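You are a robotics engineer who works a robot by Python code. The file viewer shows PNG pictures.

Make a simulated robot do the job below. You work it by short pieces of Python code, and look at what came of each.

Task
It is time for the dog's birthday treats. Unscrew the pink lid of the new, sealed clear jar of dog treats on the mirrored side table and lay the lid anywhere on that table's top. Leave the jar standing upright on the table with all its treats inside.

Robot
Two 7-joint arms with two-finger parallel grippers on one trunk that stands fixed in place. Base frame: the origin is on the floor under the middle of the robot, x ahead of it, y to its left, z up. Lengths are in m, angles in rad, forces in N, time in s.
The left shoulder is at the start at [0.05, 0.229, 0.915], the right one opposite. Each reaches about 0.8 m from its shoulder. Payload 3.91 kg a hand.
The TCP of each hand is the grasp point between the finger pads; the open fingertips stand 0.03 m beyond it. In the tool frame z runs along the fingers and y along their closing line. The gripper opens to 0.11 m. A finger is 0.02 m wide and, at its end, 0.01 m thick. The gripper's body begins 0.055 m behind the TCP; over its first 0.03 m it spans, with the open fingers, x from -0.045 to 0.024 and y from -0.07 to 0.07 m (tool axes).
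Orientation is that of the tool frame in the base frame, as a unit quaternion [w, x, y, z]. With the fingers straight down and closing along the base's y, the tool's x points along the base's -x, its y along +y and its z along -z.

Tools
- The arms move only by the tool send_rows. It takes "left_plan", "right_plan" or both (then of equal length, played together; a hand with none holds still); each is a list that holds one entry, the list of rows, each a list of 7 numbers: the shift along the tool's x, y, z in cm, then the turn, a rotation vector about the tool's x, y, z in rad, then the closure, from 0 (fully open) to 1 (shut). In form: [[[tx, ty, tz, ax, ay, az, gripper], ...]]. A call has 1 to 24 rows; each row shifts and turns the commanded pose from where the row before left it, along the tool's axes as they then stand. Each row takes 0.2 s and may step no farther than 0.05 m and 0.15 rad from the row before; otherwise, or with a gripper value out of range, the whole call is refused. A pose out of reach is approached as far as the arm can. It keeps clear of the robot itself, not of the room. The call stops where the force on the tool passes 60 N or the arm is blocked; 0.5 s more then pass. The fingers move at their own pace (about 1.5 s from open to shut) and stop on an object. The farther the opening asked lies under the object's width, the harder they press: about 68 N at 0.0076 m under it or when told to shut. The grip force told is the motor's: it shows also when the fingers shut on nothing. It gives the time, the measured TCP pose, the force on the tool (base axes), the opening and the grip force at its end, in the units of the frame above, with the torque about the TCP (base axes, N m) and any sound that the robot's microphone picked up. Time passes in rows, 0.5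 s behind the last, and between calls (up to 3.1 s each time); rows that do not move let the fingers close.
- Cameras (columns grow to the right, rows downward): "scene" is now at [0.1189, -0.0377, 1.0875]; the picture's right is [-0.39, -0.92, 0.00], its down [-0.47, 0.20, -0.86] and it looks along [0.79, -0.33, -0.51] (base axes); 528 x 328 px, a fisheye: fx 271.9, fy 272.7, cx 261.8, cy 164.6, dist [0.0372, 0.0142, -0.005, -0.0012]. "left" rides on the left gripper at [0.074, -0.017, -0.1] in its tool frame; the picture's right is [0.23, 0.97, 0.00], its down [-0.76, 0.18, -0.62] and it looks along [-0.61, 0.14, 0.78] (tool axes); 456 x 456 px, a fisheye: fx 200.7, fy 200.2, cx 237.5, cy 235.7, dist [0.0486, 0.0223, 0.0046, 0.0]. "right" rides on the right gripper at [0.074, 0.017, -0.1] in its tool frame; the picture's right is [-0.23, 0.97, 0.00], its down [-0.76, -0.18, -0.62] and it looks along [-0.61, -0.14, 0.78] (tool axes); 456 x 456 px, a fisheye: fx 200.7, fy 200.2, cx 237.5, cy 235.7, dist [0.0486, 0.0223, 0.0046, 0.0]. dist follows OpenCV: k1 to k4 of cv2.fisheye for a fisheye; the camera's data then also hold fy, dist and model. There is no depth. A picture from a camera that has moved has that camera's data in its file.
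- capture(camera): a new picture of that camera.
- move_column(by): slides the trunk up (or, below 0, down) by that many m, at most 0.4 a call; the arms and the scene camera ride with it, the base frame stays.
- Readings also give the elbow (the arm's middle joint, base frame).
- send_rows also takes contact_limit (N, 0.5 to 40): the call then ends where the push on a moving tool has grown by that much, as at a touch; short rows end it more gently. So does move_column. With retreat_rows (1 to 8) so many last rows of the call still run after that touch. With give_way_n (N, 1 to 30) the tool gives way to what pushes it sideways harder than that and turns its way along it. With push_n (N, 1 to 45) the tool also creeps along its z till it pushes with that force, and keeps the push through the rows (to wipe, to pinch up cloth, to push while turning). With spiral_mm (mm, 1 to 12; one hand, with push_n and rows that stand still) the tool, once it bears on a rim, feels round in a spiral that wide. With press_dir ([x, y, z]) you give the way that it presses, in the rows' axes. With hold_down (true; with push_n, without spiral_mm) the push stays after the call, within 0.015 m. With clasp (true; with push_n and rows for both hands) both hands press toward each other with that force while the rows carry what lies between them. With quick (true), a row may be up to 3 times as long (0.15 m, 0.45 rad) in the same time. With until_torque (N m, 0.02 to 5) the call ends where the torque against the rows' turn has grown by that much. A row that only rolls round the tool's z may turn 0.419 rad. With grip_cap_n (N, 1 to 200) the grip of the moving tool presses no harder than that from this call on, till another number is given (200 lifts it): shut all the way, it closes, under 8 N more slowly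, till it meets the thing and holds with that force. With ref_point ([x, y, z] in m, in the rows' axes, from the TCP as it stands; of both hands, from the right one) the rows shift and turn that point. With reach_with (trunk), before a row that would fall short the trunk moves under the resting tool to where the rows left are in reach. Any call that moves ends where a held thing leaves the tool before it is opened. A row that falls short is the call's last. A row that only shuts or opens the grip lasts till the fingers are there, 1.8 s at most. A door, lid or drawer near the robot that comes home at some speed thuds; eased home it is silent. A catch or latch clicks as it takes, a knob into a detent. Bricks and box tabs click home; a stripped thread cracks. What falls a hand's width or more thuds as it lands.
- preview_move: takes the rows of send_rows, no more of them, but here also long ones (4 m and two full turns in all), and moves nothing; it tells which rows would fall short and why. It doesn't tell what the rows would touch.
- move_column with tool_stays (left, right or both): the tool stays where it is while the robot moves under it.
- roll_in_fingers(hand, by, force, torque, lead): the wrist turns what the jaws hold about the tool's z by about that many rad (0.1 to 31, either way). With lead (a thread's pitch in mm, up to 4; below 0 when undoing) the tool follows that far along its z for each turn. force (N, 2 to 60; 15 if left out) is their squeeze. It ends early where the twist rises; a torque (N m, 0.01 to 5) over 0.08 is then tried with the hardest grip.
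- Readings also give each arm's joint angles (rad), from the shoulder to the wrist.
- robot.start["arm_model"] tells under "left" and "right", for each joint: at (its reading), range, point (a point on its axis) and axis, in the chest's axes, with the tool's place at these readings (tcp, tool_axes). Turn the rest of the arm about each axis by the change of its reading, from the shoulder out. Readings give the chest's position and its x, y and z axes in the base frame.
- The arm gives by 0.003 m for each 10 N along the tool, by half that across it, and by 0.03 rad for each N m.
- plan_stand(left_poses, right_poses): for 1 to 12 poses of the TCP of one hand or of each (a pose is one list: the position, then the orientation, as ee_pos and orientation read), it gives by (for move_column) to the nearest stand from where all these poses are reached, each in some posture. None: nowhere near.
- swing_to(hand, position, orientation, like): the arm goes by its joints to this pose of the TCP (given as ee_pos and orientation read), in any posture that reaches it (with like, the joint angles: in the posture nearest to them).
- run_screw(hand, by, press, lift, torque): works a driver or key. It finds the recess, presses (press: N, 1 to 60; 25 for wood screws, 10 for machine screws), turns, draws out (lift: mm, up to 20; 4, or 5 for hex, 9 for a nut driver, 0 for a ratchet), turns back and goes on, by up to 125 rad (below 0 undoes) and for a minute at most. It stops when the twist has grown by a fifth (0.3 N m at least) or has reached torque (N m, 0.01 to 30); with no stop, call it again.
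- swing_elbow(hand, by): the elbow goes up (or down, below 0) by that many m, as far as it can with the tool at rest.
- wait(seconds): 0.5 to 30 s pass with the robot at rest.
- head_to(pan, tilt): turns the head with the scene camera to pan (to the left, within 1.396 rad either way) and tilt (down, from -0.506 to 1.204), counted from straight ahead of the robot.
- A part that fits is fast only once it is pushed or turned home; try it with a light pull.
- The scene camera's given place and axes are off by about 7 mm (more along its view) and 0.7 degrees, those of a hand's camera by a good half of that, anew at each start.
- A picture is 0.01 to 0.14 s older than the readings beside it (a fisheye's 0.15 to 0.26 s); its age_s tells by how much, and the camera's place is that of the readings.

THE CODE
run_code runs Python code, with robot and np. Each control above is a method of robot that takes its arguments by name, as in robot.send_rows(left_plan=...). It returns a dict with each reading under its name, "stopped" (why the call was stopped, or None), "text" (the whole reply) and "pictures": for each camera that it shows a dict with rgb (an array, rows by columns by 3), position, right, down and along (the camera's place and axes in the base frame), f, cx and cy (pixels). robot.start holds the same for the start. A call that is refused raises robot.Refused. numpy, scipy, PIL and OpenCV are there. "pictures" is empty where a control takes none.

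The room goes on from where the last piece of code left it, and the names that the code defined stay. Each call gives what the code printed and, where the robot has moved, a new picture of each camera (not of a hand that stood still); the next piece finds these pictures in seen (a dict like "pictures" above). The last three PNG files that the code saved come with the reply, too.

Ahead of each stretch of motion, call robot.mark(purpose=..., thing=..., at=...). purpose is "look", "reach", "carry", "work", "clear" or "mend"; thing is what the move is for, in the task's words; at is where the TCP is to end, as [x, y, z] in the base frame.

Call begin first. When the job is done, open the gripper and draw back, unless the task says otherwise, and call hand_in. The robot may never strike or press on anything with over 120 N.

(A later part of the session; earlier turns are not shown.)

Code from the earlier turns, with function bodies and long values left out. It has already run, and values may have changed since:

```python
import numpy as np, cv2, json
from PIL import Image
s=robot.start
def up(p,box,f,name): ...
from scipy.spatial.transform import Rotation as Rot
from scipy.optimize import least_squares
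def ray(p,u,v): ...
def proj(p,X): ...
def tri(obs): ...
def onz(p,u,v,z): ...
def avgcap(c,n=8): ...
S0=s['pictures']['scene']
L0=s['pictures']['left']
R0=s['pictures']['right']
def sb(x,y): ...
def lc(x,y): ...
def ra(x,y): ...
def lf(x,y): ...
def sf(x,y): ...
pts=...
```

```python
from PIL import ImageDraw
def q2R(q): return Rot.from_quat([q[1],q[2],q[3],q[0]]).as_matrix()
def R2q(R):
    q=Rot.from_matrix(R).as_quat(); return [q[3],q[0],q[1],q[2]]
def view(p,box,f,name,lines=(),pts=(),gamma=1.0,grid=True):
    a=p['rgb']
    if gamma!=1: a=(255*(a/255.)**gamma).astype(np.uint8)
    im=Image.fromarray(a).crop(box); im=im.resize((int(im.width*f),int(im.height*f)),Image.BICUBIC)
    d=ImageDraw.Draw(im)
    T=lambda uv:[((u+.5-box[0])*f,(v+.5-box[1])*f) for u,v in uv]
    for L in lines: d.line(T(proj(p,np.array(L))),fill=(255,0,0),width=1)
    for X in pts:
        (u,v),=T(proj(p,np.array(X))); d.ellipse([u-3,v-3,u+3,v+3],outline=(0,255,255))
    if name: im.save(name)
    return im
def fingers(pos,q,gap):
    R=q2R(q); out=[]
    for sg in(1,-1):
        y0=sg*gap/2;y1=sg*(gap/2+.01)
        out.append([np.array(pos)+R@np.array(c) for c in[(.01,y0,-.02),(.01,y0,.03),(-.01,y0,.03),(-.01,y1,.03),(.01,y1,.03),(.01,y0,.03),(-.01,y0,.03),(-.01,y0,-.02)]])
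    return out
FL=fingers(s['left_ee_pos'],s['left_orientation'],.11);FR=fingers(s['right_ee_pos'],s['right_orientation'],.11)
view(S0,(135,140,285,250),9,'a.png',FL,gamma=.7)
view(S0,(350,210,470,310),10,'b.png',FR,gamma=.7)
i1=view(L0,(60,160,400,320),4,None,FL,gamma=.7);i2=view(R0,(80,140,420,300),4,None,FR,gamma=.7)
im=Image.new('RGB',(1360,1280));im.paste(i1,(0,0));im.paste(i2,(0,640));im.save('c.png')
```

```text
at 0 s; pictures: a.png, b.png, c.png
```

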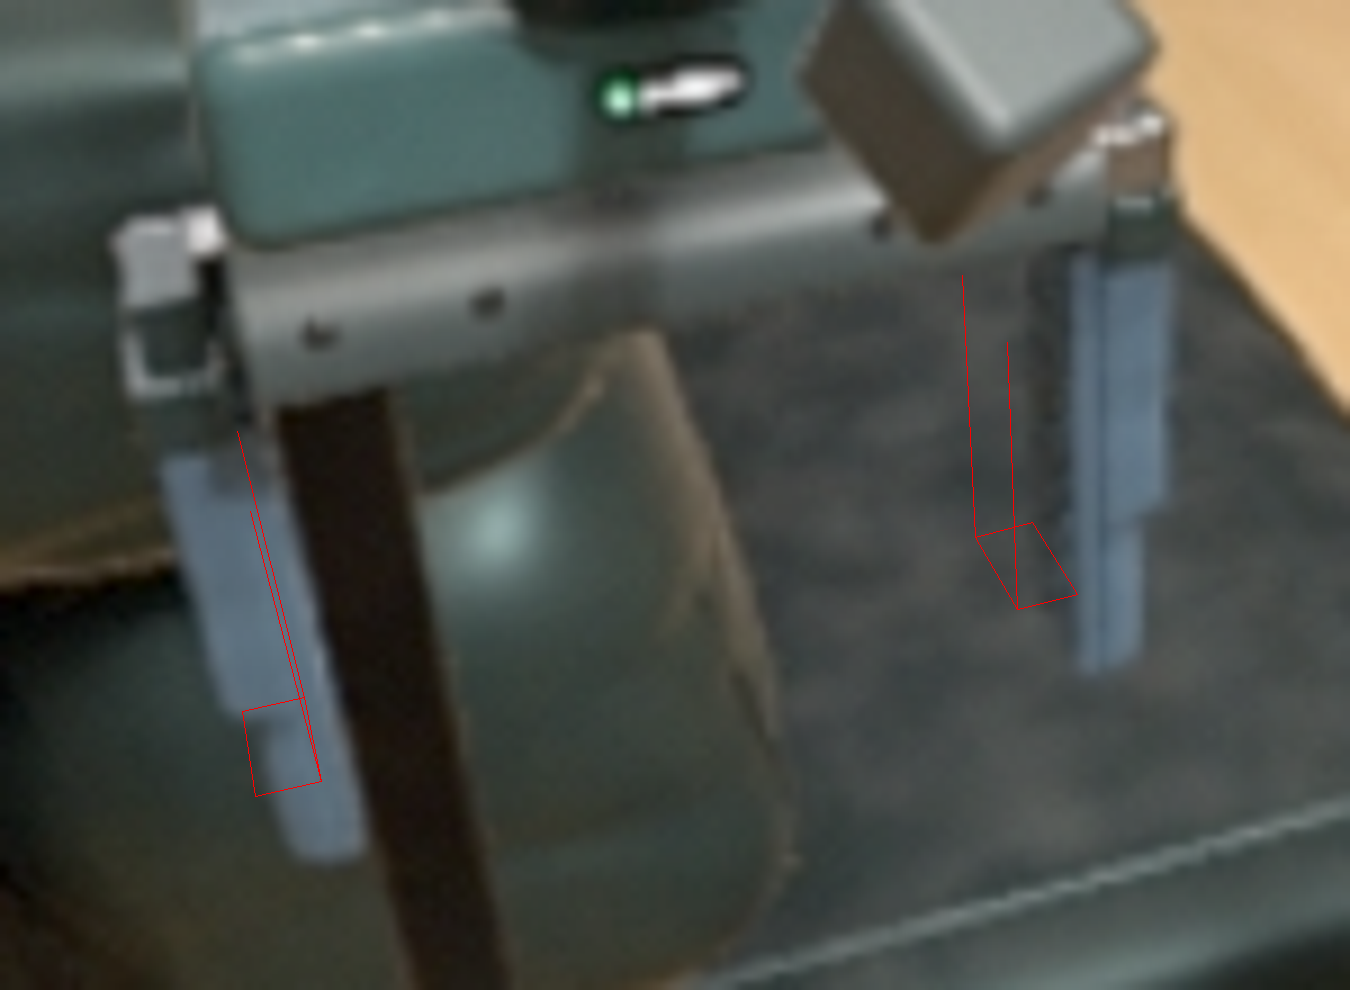

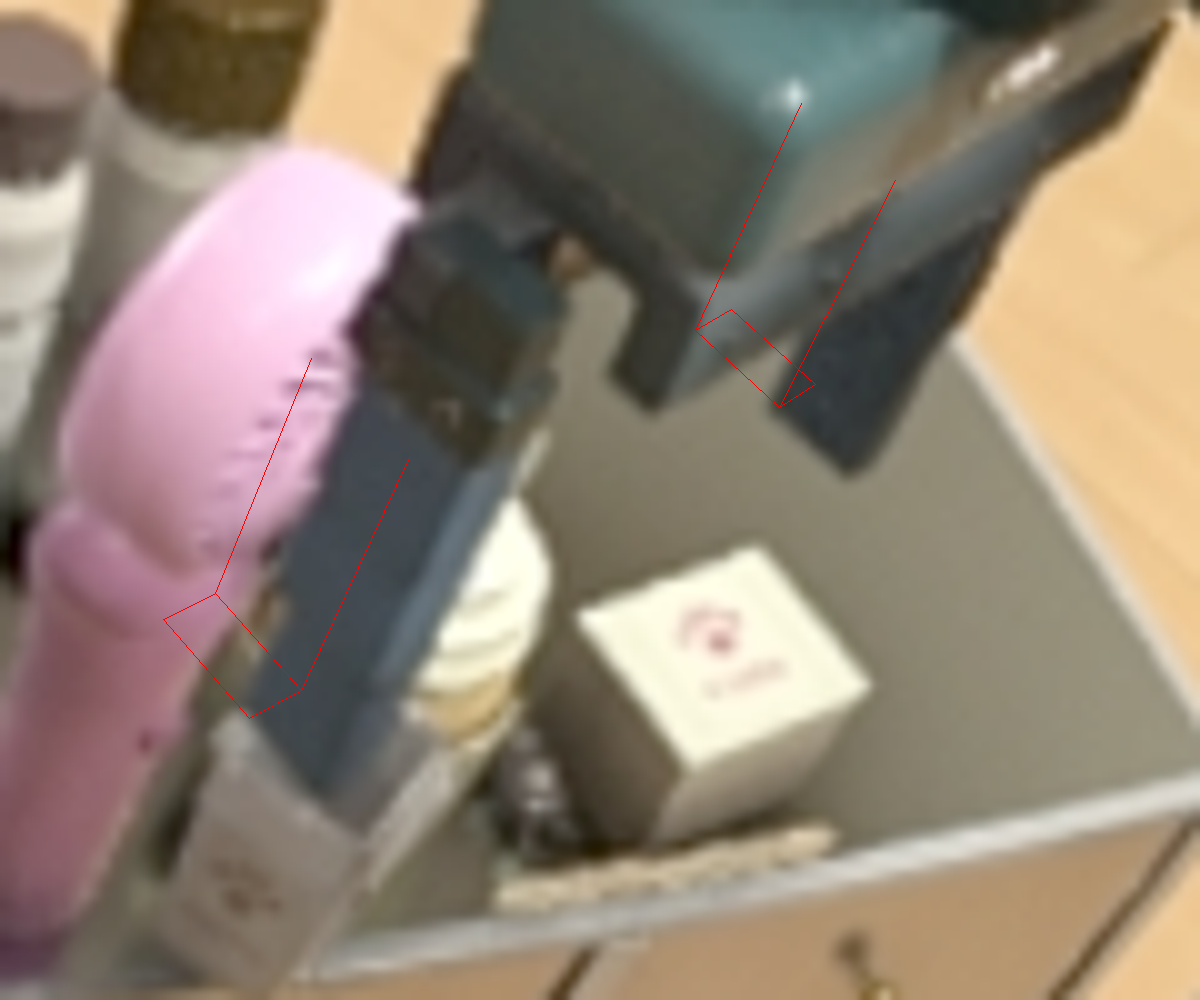

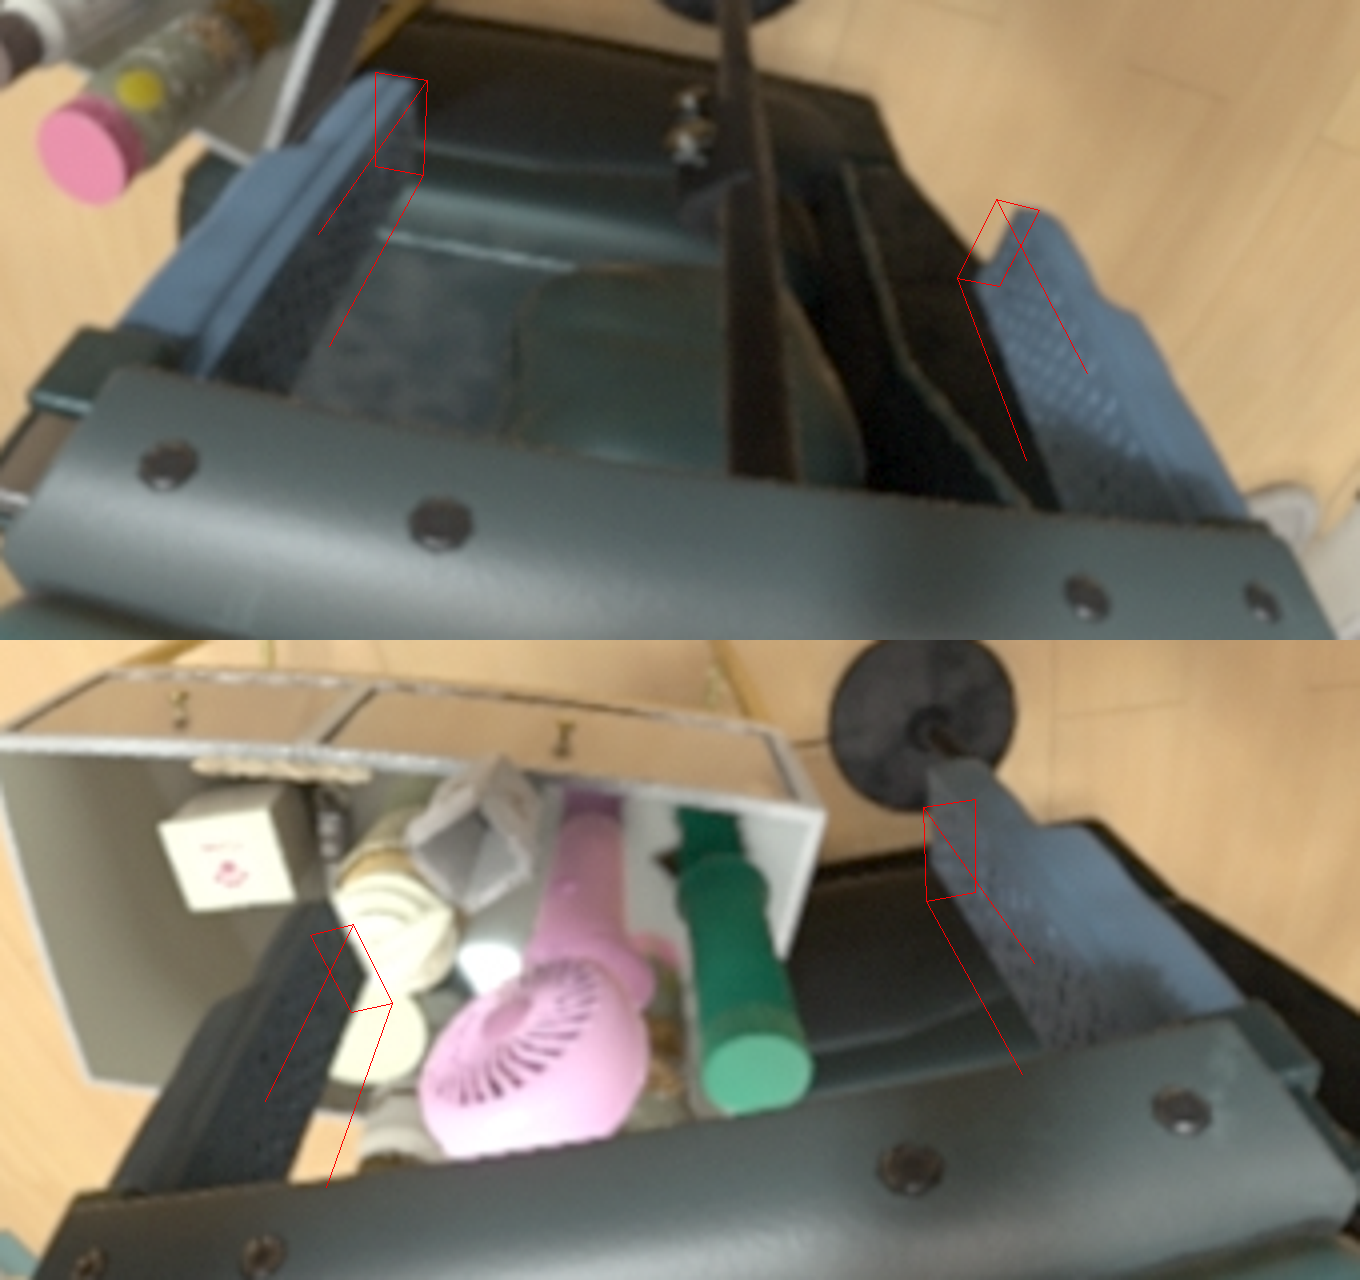

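```python
S0['cam']='scene';L0['cam']='left';R0['cam']='right'
def pk(p,box,f): return lambda x,y:(p,box[0]+x/f-.5,box[1]+y/f-.5)
def corr(p,c):
    B=np.c_[p['right'],p['down'],p['along']]; U,_,Vt=np.linalg.svd(B); B=U@Vt
    B2=B@Rot.from_rotvec(c[:3]).as_matrix(); q=dict(p)
    q['position']=np.array(p['position'])+B@c[3:]; q['right'],q['down'],q['along']=B2.T; return q
class BA:
    def __init__(s): s.v={}; s.pr={}; s.res=[]
    def var(s,n,x0,sig=None):
        s.v[n]=np.atleast_1d(np.array(x0,float))
        if sig is not None: s.pr[n]=(s.v[n].copy(),np.array(sig,float))
    def ob(s,name,fn,o,sig=.6):
        s.res.append((name+':'+o[0]['cam'],lambda V:(proj(corr(o[0],V[o[0]['cam']]),fn(V))[0]-o[1:])/sig))
    def add(s,name,fn): s.res.append((name,fn))
    def solve(s,show=2.0):
        ks=list(s.v); ix=np.cumsum([0]+[len(s.v[k]) for k in ks])
        un=lambda x:{k:x[ix[i]:ix[i+1]] for i,k in enumerate(ks)}
        def F(x):
            V=un(x); return np.concatenate([np.atleast_1d(f(V)) for n,f in s.res]+[(V[k]-m)/sg for k,(m,sg) in s.pr.items()])
        r=least_squares(F,np.concatenate([s.v[k] for k in ks]),loss='soft_l1',f_scale=2,x_scale=.01)
        s.v=un(r.x); s.sd=un(np.sqrt(np.diag(np.linalg.pinv(r.jac.T@r.jac))))
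        for n,f in s.res:
            e=np.atleast_1d(f(s.v))
            if np.abs(e).max()>show: print('res',n,np.round(e,1) if len(e)<5 else (round(e.std(),2),round(np.abs(e).max(),1)))
        print('cost',r.cost,len(r.fun))
    def show(s,ks=None):
        for k in ks or s.v: print(k,np.round(s.v[k],4),'+-',np.round(s.sd[k],4))
ba=BA()
ba.var('scene',np.zeros(6),[.012]*3+[.006,.006,.009])
for c in('left','right'): ba.var(c,np.zeros(6),[.007]*3+[.003,.003,.005])
ba.var('g',[.055,.03,.01],[.0015,.001,.0005]); ba.var('scr',[.024,.028,.056,-.052],.02); ba.var('led',[.024,.01,-.08],.03)
def T(st,h):
    R=q2R(st[h+'_orientation']);P=np.array(st[h+'_ee_pos']); return lambda c:P+R@np.array(c)
TL,TR=T(s,'left'),T(s,'right')
tip=lambda Tt,sx,sy:(lambda V:Tt([sx*V['g'][2],sy*V['g'][0],V['g'][1]]))
scr=lambda Tt,i:(lambda V:Tt([V['scr'][0],np.sign(i)*V['scr'][abs(i)],V['scr'][3]]))
led=lambda Tt:(lambda V:Tt(V['led']))
A=pk(S0,(135,140),9);B=pk(S0,(350,210),10);C=pk(L0,(60,160),4);D=pk(R0,(80,140),4);rf=pk(R0,(0,0),2.5)
for fn,o in[(tip(TL,1,1),A(368,855)),(tip(TL,1,-1),A(1080,678)),(tip(TR,1,-1),B(850,480)),(tip(TR,-1,-1),B(768,407)),
 (tip(TL,1,-1),C(418,78)),(tip(TL,1,1),C(1017,205)),(tip(TL,-1,1),C(975,283)),
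 (tip(TR,1,-1),D(332,260)),(tip(TR,-1,-1),D(366,337)),(tip(TR,1,1),D(927,125)),(tip(TR,-1,1),D(930,222))]: ba.ob('tip',fn,o,.8)
for fn,o in[(scr(TL,2),A(318,335)),(scr(TL,1),A(487,302)),(scr(TL,-1),A(884,228)),(scr(TL,-2),A(1037,195)),(led(TL),A(620,98)),
 (scr(TL,-2),C(168,465)),(scr(TL,-1),C(440,524)),(scr(TL,1),C(1087,598)),(scr(TL,2),C(1262,602)),(led(TL),lf(735,974)),
 (scr(TR,-2),D(90,625)),(scr(TR,-1),D(262,614)),(scr(TR,1),D(910,528)),(scr(TR,2),D(1182,470)),(led(TR),rf(603,925))]: ba.ob('scr',fn,o,.6)
for n,o in pts.items():
    if n in('cNL','cNR'): continue
    ba.var(n,tri(o)[0])
    for oo in o: ba.ob(n,(lambda n:lambda V:V[n])(n),oo,1.2 if n in('lampbase','leg','legR') else .6)
ba.var('tab',[.385,-.26,.46,-.37,.3,.55])
def tabc(V,a,b):
    t=V['tab'];u=np.array([np.cos(t[3]),np.sin(t[3]),0]);w=np.array([np.sin(t[3]),-np.cos(t[3]),0]); return t[:3]+a*t[4]*u+b*t[5]*w
for (a,b),os_ in {(0,0):pts['cNL'],(0,1):pts['cNR'],(1,0):[sb(133,312)],(1,1):[ra(211,705)]}.items():
    for o in os_: ba.ob('corner%d%d'%(a,b),(lambda a,b:lambda V:tabc(V,a,b))(a,b),o,.7)
ba.add('floor',lambda V:np.array([V['leg'][2],V['legR'][2],V['lampbase'][2]-.025])/.012)
ba.add('knob',lambda V:(V['knobL'][2]-V['knobR'][2])/.001)
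ba.add('box',lambda V:np.array([V['box1'][2]-V[k][2] for k in('box2','box3','box4')])/.001)
ba.solve();ba.show()
for a,b in[(0,0),(0,1),(1,0),(1,1)]: print(a,b,tabc(ba.v,a,b))
```

```text
res tip:right [-0.1 -2. ]
cost 18.28446383315275 155
scene [ 0.0113 -0.0052 -0.0054 -0.0081 -0.0055  0.006 ] +- [0.0048 0.0041 0.0023 0.0016 0.0019 0.0022]
left [ 0.0029 -0.0037  0.0018 -0.0004 -0.0011  0.0068] +- [0.0044 0.0033 0.0024 0.0004 0.0008 0.0014]
right [-0.0055  0.0031  0.0024  0.0013  0.0049  0.0064] +- [0.0044 0.003  0.0024 0.0004 0.0008 0.0014]
g [0.0555 0.0299 0.0098] +- [0.0005 0.001  0.0002]
scr [ 0.0225  0.0254  0.0462 -0.0638] +- [0.0009 0.0003 0.0005 0.0014]
led [ 0.0237  0.0065 -0.088 ] +- [0.001  0.0002 0.0014]
lid [ 0.5577 -0.3773  0.6571] +- [0.0071 0.0071 0.0086]
green [ 0.4268 -0.3097  0.6583] +- [0.0016 0.0012 0.0025]
mauve [ 0.5126 -0.4412  0.6465] +- [0.0051 0.0071 0.0073]
brown [ 0.5296 -0.5339  0.6325] +- [0.0059 0.0094 0.0081]
knobL [ 0.3276 -0.379   0.4441] +- [0.0026 0.0024 0.0064]
knobR [ 0.239  -0.6063  0.4442] +- [0.0022 0.005  0.0065]
box1 [ 0.348  -0.5293  0.5491] +- [0.0032 0.0048 0.0066]
box2 [ 0.3379 -0.5937  0.549 ] +- [0.0031 0.0059 0.0066]
box3 [ 0.2854 -0.5841  0.549 ] +- [0.0024 0.0057 0.0066]
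box4 [ 0.2957 -0.5199  0.5491] +- [0.0025 0.0046 0.0066]
lampbase [ 0.5265 -0.0359  0.0249] +- [0.0063 0.0048 0.0111]
leg [ 0.3882 -0.2554 -0.0039] +- [0.0057 0.0042 0.0113]
legR [ 0.2152 -0.698  -0.0009] +- [0.0052 0.0075 0.0114]
tab [ 0.3872 -0.2462  0.5034 -0.3757  0.2846  0.4975] +- [0.002  0.0014 0.004  0.0041 0.0035 0.0042]
0 0 [ 0.3872357  -0.24620005  0.50336959]
0 1 [ 0.2046982  -0.70904047  0.50336959]
1 0 [ 0.6519562  -0.35060194  0.50336959]
1 1 [ 0.46941869 -0.81344237  0.50336959]
at 0 s; pictures: none, as the robot has not moved
```

```python
cc=lambda p:corr(p,ba.v[p['cam']])
def circ(x,y,z,r): 
    a=np.linspace(0,2*np.pi,60); return np.c_[x+r*np.cos(a),y+r*np.sin(a),z+0*a]
zt=.503
def cyl(x,y,zr,mir=True):
    return [circ(x,y,z,r) for z,r in zr]+([circ(x,y,2*zt-zr[0][0],zr[0][1])] if mir else [])
Ls=cyl(.5577,-.3773,[(.657,.027),(.642,.027),(zt,.029)])+cyl(.4268,-.3097,[(.658,.021),(zt,.025)])+cyl(.5126,-.4412,[(.6465,.017),(zt,.022)])+cyl(.5296,-.5339,[(.6325,.024),(zt,.027)])
for n,o in dict(fanbase=[sb(490,705),lc(565,287),ra(838,395)],fanneck=[sb(570,515),lc(400,320),ra(835,570)],fanhead=[sb(625,395),lc(240,350),ra(768,680)],cream=[lc(243,450),ra(570,645)],dot=[sb(305,287),lc(475,712)],dotm=[sb(247,592),lc(678,566)]).items():
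    print(n,tri([(cc(a),u,v) for a,u,v in o]))
view(cc(S0),(285,190,405,320),10,'a.png',Ls,gamma=.8)
view(cc(L0),(10,90,180,220),8,'b.png',Ls,gamma=.8)
view(cc(R0),(150,170,300,280),8,'c.png',Ls,gamma=.8)
```

```text
fanbase (array([ 0.37195408, -0.37239425,  0.51133174]), [array([0.8, 0.5]), array([0.1, 0.5]), array([0.5, 0.4])])
fanneck (array([ 0.37548501, -0.37087871,  0.63334385]), [array([-1.5,  0.3]), array([-2.1,  0.1]), array([-0.1, -1.1])])
fanhead (array([ 0.37941975, -0.39003078,  0.68371027]), [array([0.8, 0.2]), array([0.8, 0.2]), array([0.3, 0.8])])
cream (array([ 0.43943298, -0.51840859,  0.56483754]), [array([ 1.2, -1. ]), array([-0.6,  1.4])])
dot (array([ 0.53676304, -0.3634737 ,  0.61484262]), [array([ 0.1, -0.1]), array([ 0.1, -0. ])])
dotm (array([ 0.53765925, -0.36564565,  0.39710407]), [array([ 0.2, -0.2]), array([ 0.3, -0. ])])
at 0 s; pictures: a.png, b.png, c.png
```

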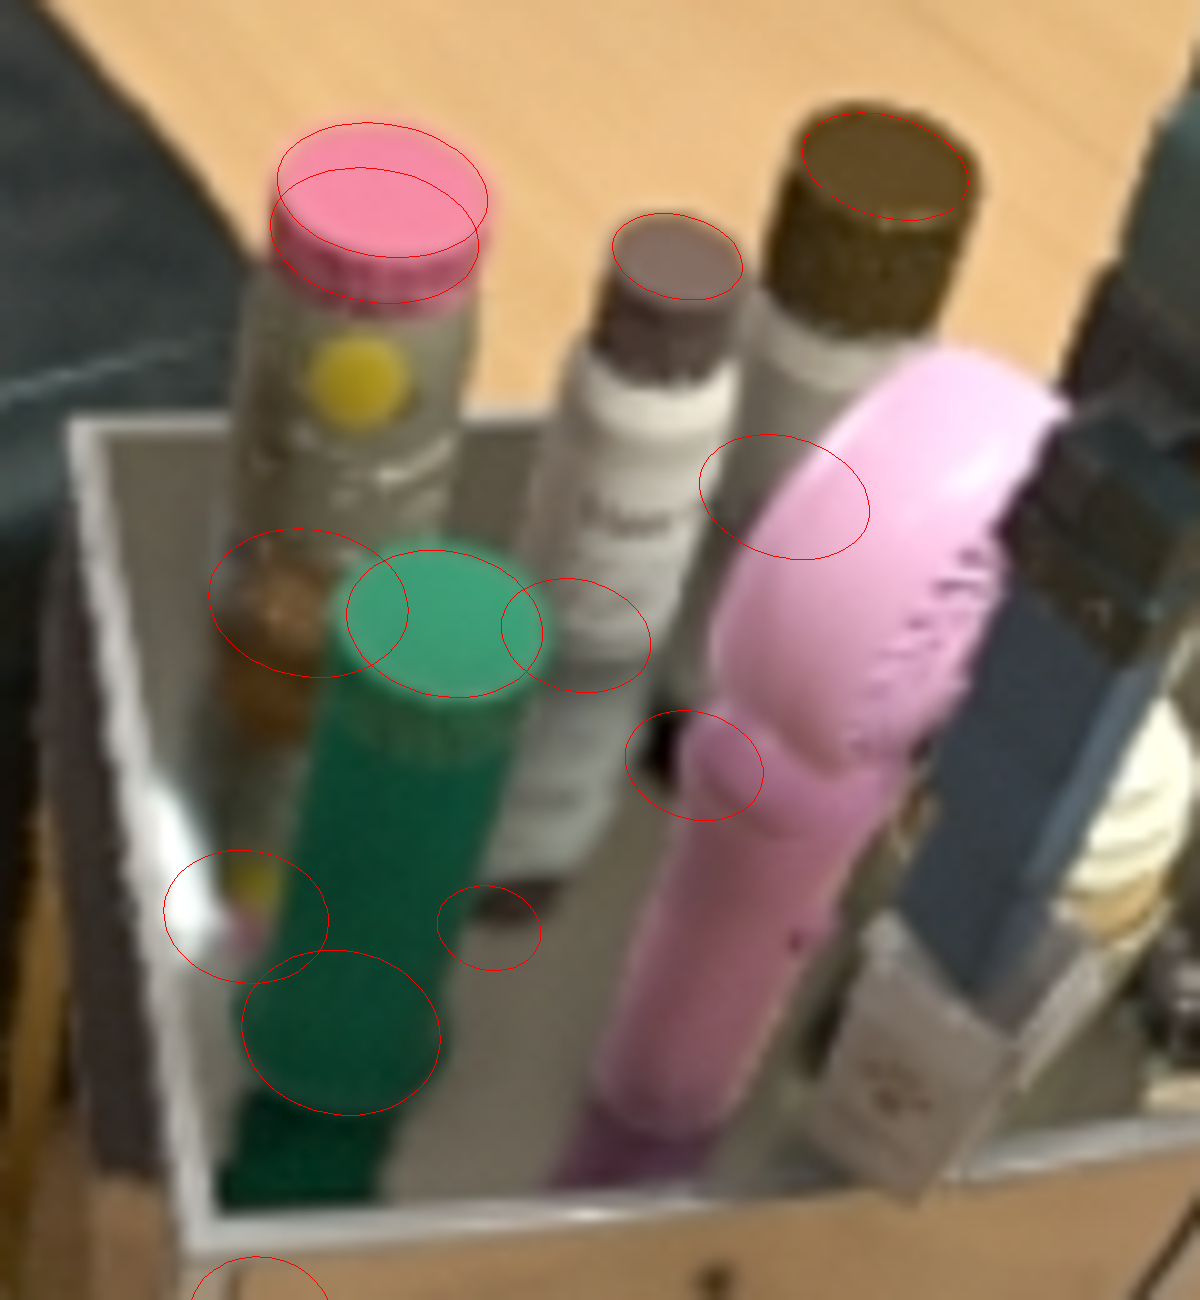

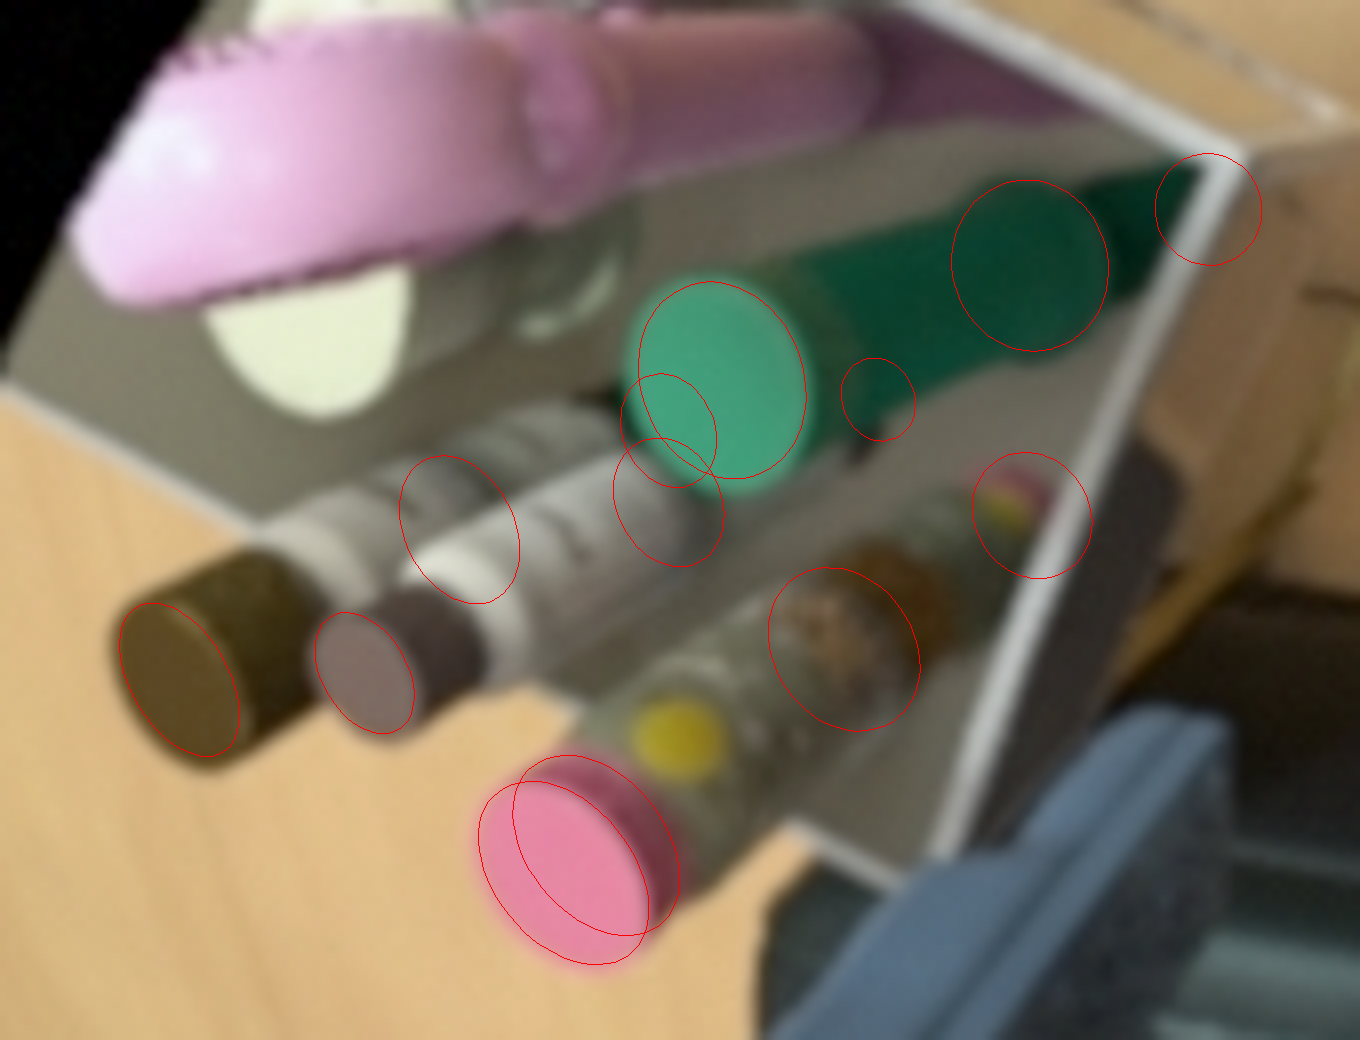

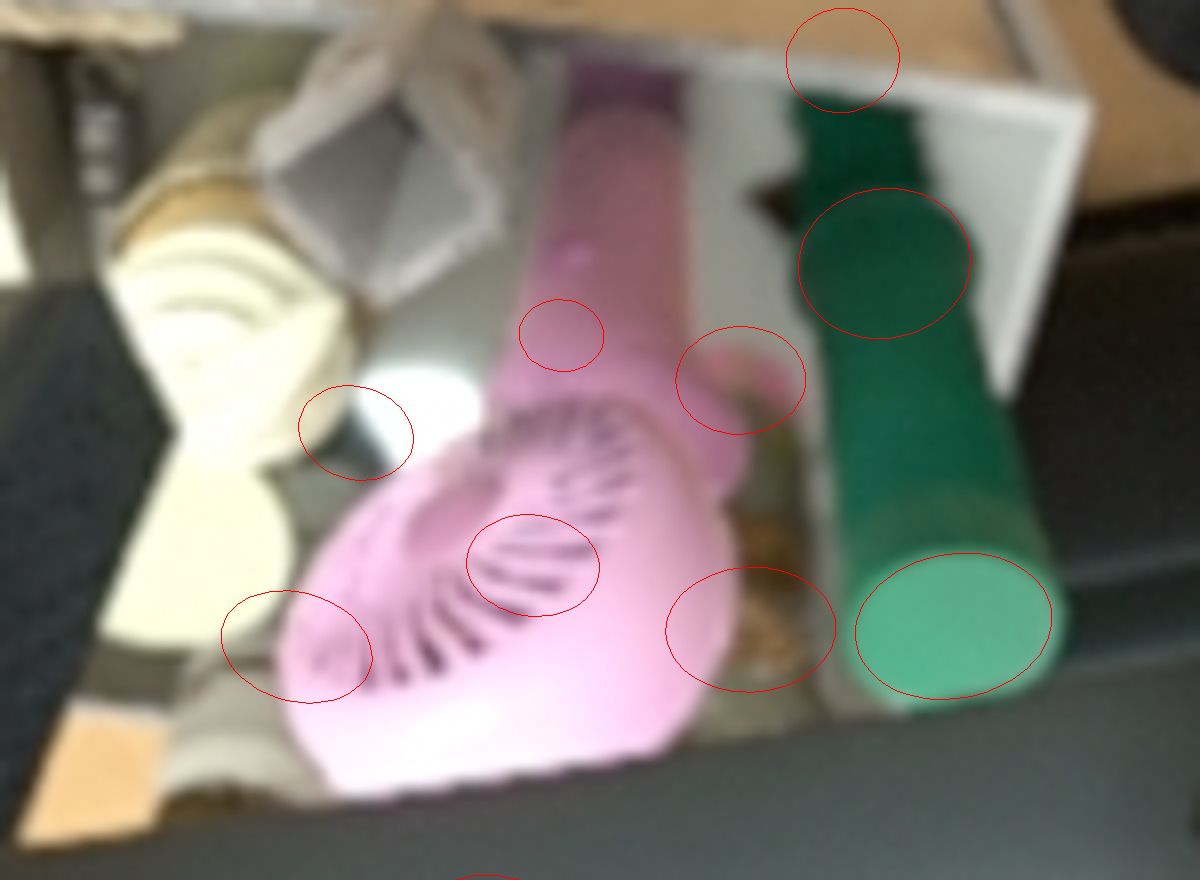

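```python
AM=s['arm_model']
def fk(h,q,cz=.9151):
    m=AM[h]; R=np.eye(3); t=np.zeros(3); P=[]
    for i in range(7):
        a=np.array(m['axis'][i]);p=np.array(m['point'][i]); Ri=Rot.from_rotvec(a/np.linalg.norm(a)*(q[i]-m['at'][i])).as_matrix()
        P.append(R@p+t); t=R@(p-Ri@p)+t; R=R@Ri
    o=np.array([0,0,cz])
    return R@np.array(m['tcp'])+t+o, R@np.array(m['tool_axes']).T, np.array(P)+o
def ik(h,P,R,q0,cz=.9151,w=.01):
    lo,hi=np.array(AM[h]['range']).T; q0=np.clip(q0,lo+1e-4,hi-1e-4)
    def f(q):
        p,r,_=fk(h,q,cz); return np.r_[(p-P)*10,Rot.from_matrix(r@R.T).as_rotvec()*2,w*(q-q0)]
    r=least_squares(f,q0,bounds=(lo,hi)); return r.x,np.linalg.norm(r.fun[:6])
Rd=np.diag([-1.,1,-1])
def down(yaw): return Rot.from_euler('z',yaw).as_matrix()@Rd
def side(head,up_=1):
    z=np.array([np.cos(head),np.sin(head),0]);x=np.array([0,0,up_*1.]);return np.c_[x,np.cross(z,x),z]
rad=np.radians
def rows_from(P0,R0_,poses,grips):
    out=[];P=np.array(P0,float);R=R0_
    for (p,r),g in zip(poses,np.broadcast_to(grips,len(poses))):
        out.append([float(v) for v in np.r_[R.T@(p-P)*100,Rot.from_matrix(R.T@r).as_rotvec(),g]]);P=np.array(p);R=r
    return out
r=robot.plan_stand(left_poses=[[.558,-.377,.60]+R2q(side(rad(-35)))]);print(r['text'])
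r=robot.plan_stand(left_poses=[[.55,-.355,.61]+R2q(side(rad(-68)))]);print(r['text'])
from scipy.spatial.transform import Slerp
H=np.array([.38,-.16,.72])
for hd in(-50,-65,-80):
  for u in(1,-1):
    R1=side(rad(hd),u);P1=H-.09*R1[:,2];q=np.array(s['left_joint angles']);sl=Slerp([0,1],Rot.from_matrix([Rd,R1]));ps=[]
    for t in np.linspace(0,1,21)[1:]:
        p=np.array(s['left_ee_pos'])*(1-t)+P1*t;ps.append((p,sl(t).as_matrix()));q,e=ik('left',*ps[-1],q)
    q2,e2=ik('left',H,R1,q)
    print(hd,u,np.round(q,2),round(e,3),np.round(q2,2),np.round(fk('left',q2)[2][3],2))
    r=robot.preview_move(left_plan=[rows_from(s['left_ee_pos'],Rd,ps+[(H,R1)],0)]);print(r['text'])
print(r.keys())
q=np.array(s['right_joint angles'])
for t in np.linspace(0,1,21)[1:]:
    q,e=ik('right',np.array(s['right_ee_pos'])*(1-t)+t*np.array([.558,-.377,.76]),down(rad(-260*t)),q)
print(np.round(q,2),e,fk('right',q)[2][3])
for p in([.558,-.377,.665],[.558,-.377,.83],[.47,-.27,.83],[.38,-.16,.82]):
    q,e=ik('right',np.array(p),down(rad(-260)),q);print(p,np.round(q,2),round(e,3),np.round(fk('right',q)[2][3],2))
```

```text
by: None
by: None
-50 1 [-0.26  0.06 -0.76  2.24  0.27 -0.47  2.76] 0.0 [-0.07 -0.16 -0.76  1.95  0.24 -0.47  2.76] [0.04 0.17 0.61]
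every row is in reach
-50 -1 [ 1.12  0.38 -2.    2.24 -0.78 -1.14  1.74] 0.0 [ 1.16  0.19 -1.89  1.95 -0.65 -1.02  1.8 ] [0.33 0.27 0.79]
every row is in reach
-65 1 [-0.01  0.24 -0.7   2.18  0.89 -0.54  2.52] 0.0 [ 0.12 -0.02 -0.76  1.91  0.77 -0.55  2.53] [0.1  0.21 0.61]
every row is in reach
-65 -1 [ 0.65  0.61 -1.39  2.18 -0.54 -0.33  1.27] 0.0 [ 0.77  0.33 -1.43  1.91 -0.47 -0.37  1.26] [0.26 0.31 0.7 ]
every row is in reach
-80 1 [ 0.2   0.31 -0.66  2.01  1.48 -0.7   2.18] 0.0 [ 0.3   0.07 -0.78  1.81  1.29 -0.66  2.25] [0.16 0.24 0.62]
every row is in reach
-80 -1 [ 0.88  0.66 -1.48  2.01  0.35  0.09  0.59] 0.0 [ 1.1   0.36 -1.7   1.81  1.7   0.2  -0.62] [0.31 0.32 0.78]
every row is in reach
dict_keys(['stopped', 'text', 'every row is in reach', 'pictures'])
[-0.95  2.57  0.4   1.17 -0.72  1.17  1.49] 2.823647795424024e-05 [ 0.27600272 -0.39131967  1.05327388]
[0.558, -0.377, 0.665] [-1.15  2.57  0.41  1.16 -0.75  0.99  1.5 ] 0.0 [ 0.3  -0.39  1.01]
[0.558, -0.377, 0.83] [-0.86  2.57  0.45  1.11 -0.73  1.34  1.49] 0.0 [ 0.26 -0.39  1.07]
[0.47, -0.27, 0.83] [-0.6   2.57  0.46  1.69 -0.79  1.17  1.89] 0.0 [ 0.21 -0.39  1.12]
[0.38, -0.16, 0.82] [-0.62  2.57  0.77  2.05 -0.92  1.14  2.4 ] 0.0 [ 0.22 -0.39  1.12]
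at 0 s; pictures: scene
```

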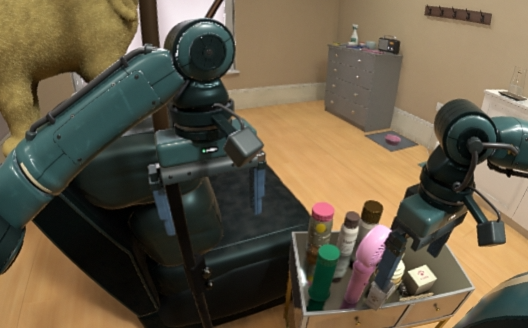

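```python
def ss(t): t=np.clip(t,0,1); return t*t*(3-2*t)
def brief(r):
    print('t',r['time'],'stopped',r['stopped'])
    for h in('left','right'):
        print(h,r[h+'_ee_pos'],r[h+'_orientation'],'F',r[h+'_wrist_force'],'T',r[h+'_ft_torque'],'gap',r[h+'_finger_gap'],r[h+'_grasp_force'],'\n   q',r[h+'_joint angles'],'elb',r[h+'_elbow'])
    print({k:v for k,v in r.items() if not k.startswith(('left_','right_')) and k not in('pictures','text','time','stopped','chest axes')})
def pose(r,h): return np.array(r[h+'_ee_pos']),q2R(r[h+'_orientation'])
RL=side(rad(-65));PL1=H-.09*RL[:,2]
n=24;ts=np.arange(1,n+1)/n
Pr,Rr=pose(s,'right');Pl,Rl=pose(s,'left');PR1=np.array([.555,-.377,.775])
w=np.ones(n);w[0]=w[-1]=.5;yaws=-np.cumsum(w)*.148
pr=[]
for t,y in zip(ts,yaws):
    p=Pr+(PR1-Pr)*ss(t);p[2]=Pr[2]+(PR1[2]-Pr[2])*ss((t-.5)/.5)+.018*np.sin(np.pi*t)**2;pr.append((p,down(y)))
sl=Slerp([0,1],Rot.from_matrix([Rl,RL]));pl=[(Pl+(PL1-Pl)*ss(t),sl(.3*t+.7*ss(t)).as_matrix()) for t in ts]
rr=rows_from(Pr,Rr,pr,0);lr=rows_from(Pl,Rl,pl,0)
pv=robot.preview_move(left_plan=[lr],right_plan=[rr]);print(pv['text'])
if 'every row is in reach' in pv['text']:
    robot.mark(purpose='reach',thing='pink lid of the clear jar of dog treats',at=[.558,-.377,.668])
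    r1=robot.send_rows(left_plan=[lr],right_plan=[rr]);brief(r1)
```

```text
every row is in reach
t 5.3 stopped None
left [0.3409, -0.0787, 0.7231] [0.379, 0.597, -0.38, 0.597] F [-0.3, 0.9, -0.8] T [-0.01, -0.02, 0.0] gap 0.1101 0.0 
   q [0.049, 0.3, -0.756, 2.187, 0.819, -0.49, 2.653] elb [0.082, 0.3065, 0.6164]
right [0.5537, -0.3779, 0.7782] [0.003, 0.991, -0.133, -0.002] F [-0.3, -0.2, 0.0] T [0.01, 0.0, -0.03] gap 0.11 0.1 
   q [-0.96, 2.485, 0.555, 1.187, -0.874, 1.265, 0.435] elb [0.2642, -0.4091, 1.0438]
{"left joints allow a turn about the tool's z of": [6.283, -0.175], "right joints allow a turn about the tool's z of": [2.618, -3.491], 'trunk travel left (down, up)': [-0.135, 0.368], 'chest position': [0.0001, -0.0002, 0.9151], 'head pan, tilt': [-0.398, 0.536]}
at 5 s; pictures: scene, right, left
```

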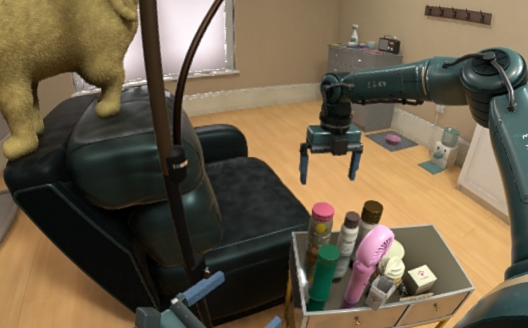

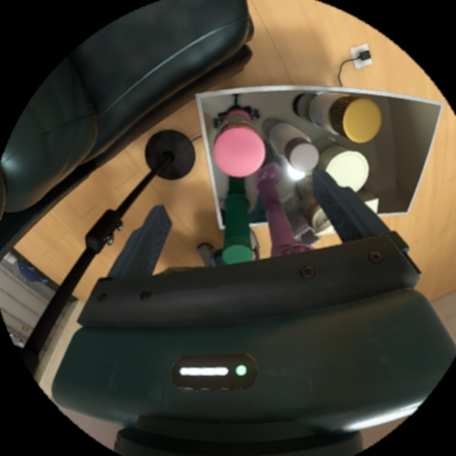

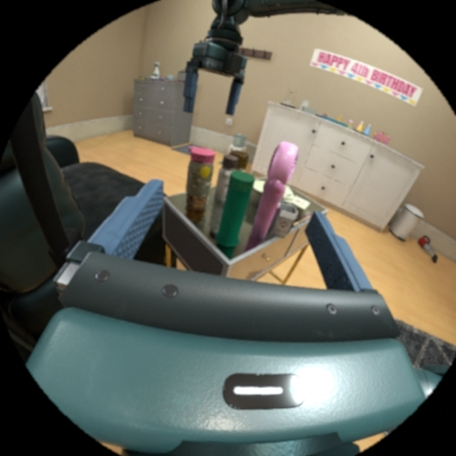

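```python
def caps(cs=('scene','left','right')):
    out=[]
    for c in cs:
        r=robot.capture(camera=c);p=dict(r['pictures'][c]);p['cam']=c;out.append(p)
    return out,r
(S1,L1,R1),rc=caps();print(rc['text']);print(R1['position'],r1['pictures']['right']['position'],seen['right']['position'])
Ls=cyl(.5577,-.3773,[(.657,.028),(.639,.028),(zt,.031)],False)+cyl(.4268,-.3097,[(.658,.023)],False)+cyl(.5126,-.4412,[(.6465,.018)],False)+cyl(.5296,-.5339,[(.6325,.026)],False)
cs=[tabc(ba.v,a,b) for a in(0,1) for b in(0,1)]
view(cc(R1),(180,70,450,280),5,'a.png',Ls,cs)
view(cc(L1),(150,125,340,295),7,'b.png',Ls,cs)
view(cc(S1),(280,140,490,328),6,'c.png',Ls+fingers(r1['right_ee_pos'],r1['right_orientation'],.111),cs)
```

```text
taken
Traceback (most recent call last):
  File "code9", line 7, in <module>
    (S1,L1,R1),rc=caps();print(rc['text']);print(R1['position'],r1['pictures']['right']['position'],seen['right']['position'])
                                                                ~~~~~~~~~~~~~~^^^^^^^^^
KeyError: 'right'
at 5 s; pictures: none, as the robot has not moved
```

```python
print(R1['position'],seen['right']['position'],T(r1,'right')([.074,.017,-.1]),R0['position'],TR([.074,.017,-.1]))
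print(L1['position'],seen['left']['position'],T(r1,'left')([.074,-.017,-.1]),L0['position'],TL([.074,-.017,-.1]))
Ls=cyl(.5577,-.3773,[(.657,.028),(.639,.028),(zt,.031)],False)+cyl(.4268,-.3097,[(.658,.023)],False)+cyl(.5126,-.4412,[(.6465,.018)],False)+cyl(.5296,-.5339,[(.6325,.026)],False)
cs=[tabc(ba.v,a,b) for a in(0,1) for b in(0,1)]
view(cc(R1),(180,70,450,280),5,'a.png',Ls,cs)
view(cc(L1),(150,125,340,295),7,'b.png',Ls,cs)
view(cc(S1),(280,140,490,328),6,'c.png',Ls+fingers(r1['right_ee_pos'],r1['right_orientation'],.111),cs)
```

```text
[ 0.6206 -0.4143  0.8772] [ 0.6206 -0.4143  0.8772] [ 0.6210751  -0.41326859  0.87807321] [ 0.1845 -0.31    0.9084] [ 0.1853     -0.30940003  0.9076338 ]
[0.3156 0.019  0.7968] [0.3156 0.019  0.7968] [0.3137955  0.01897355 0.79719604] [ 0.3359 -0.0961  0.9738] [ 0.3352 -0.0957  0.9723]
at 5 s; pictures: a.png, b.png, c.png
```

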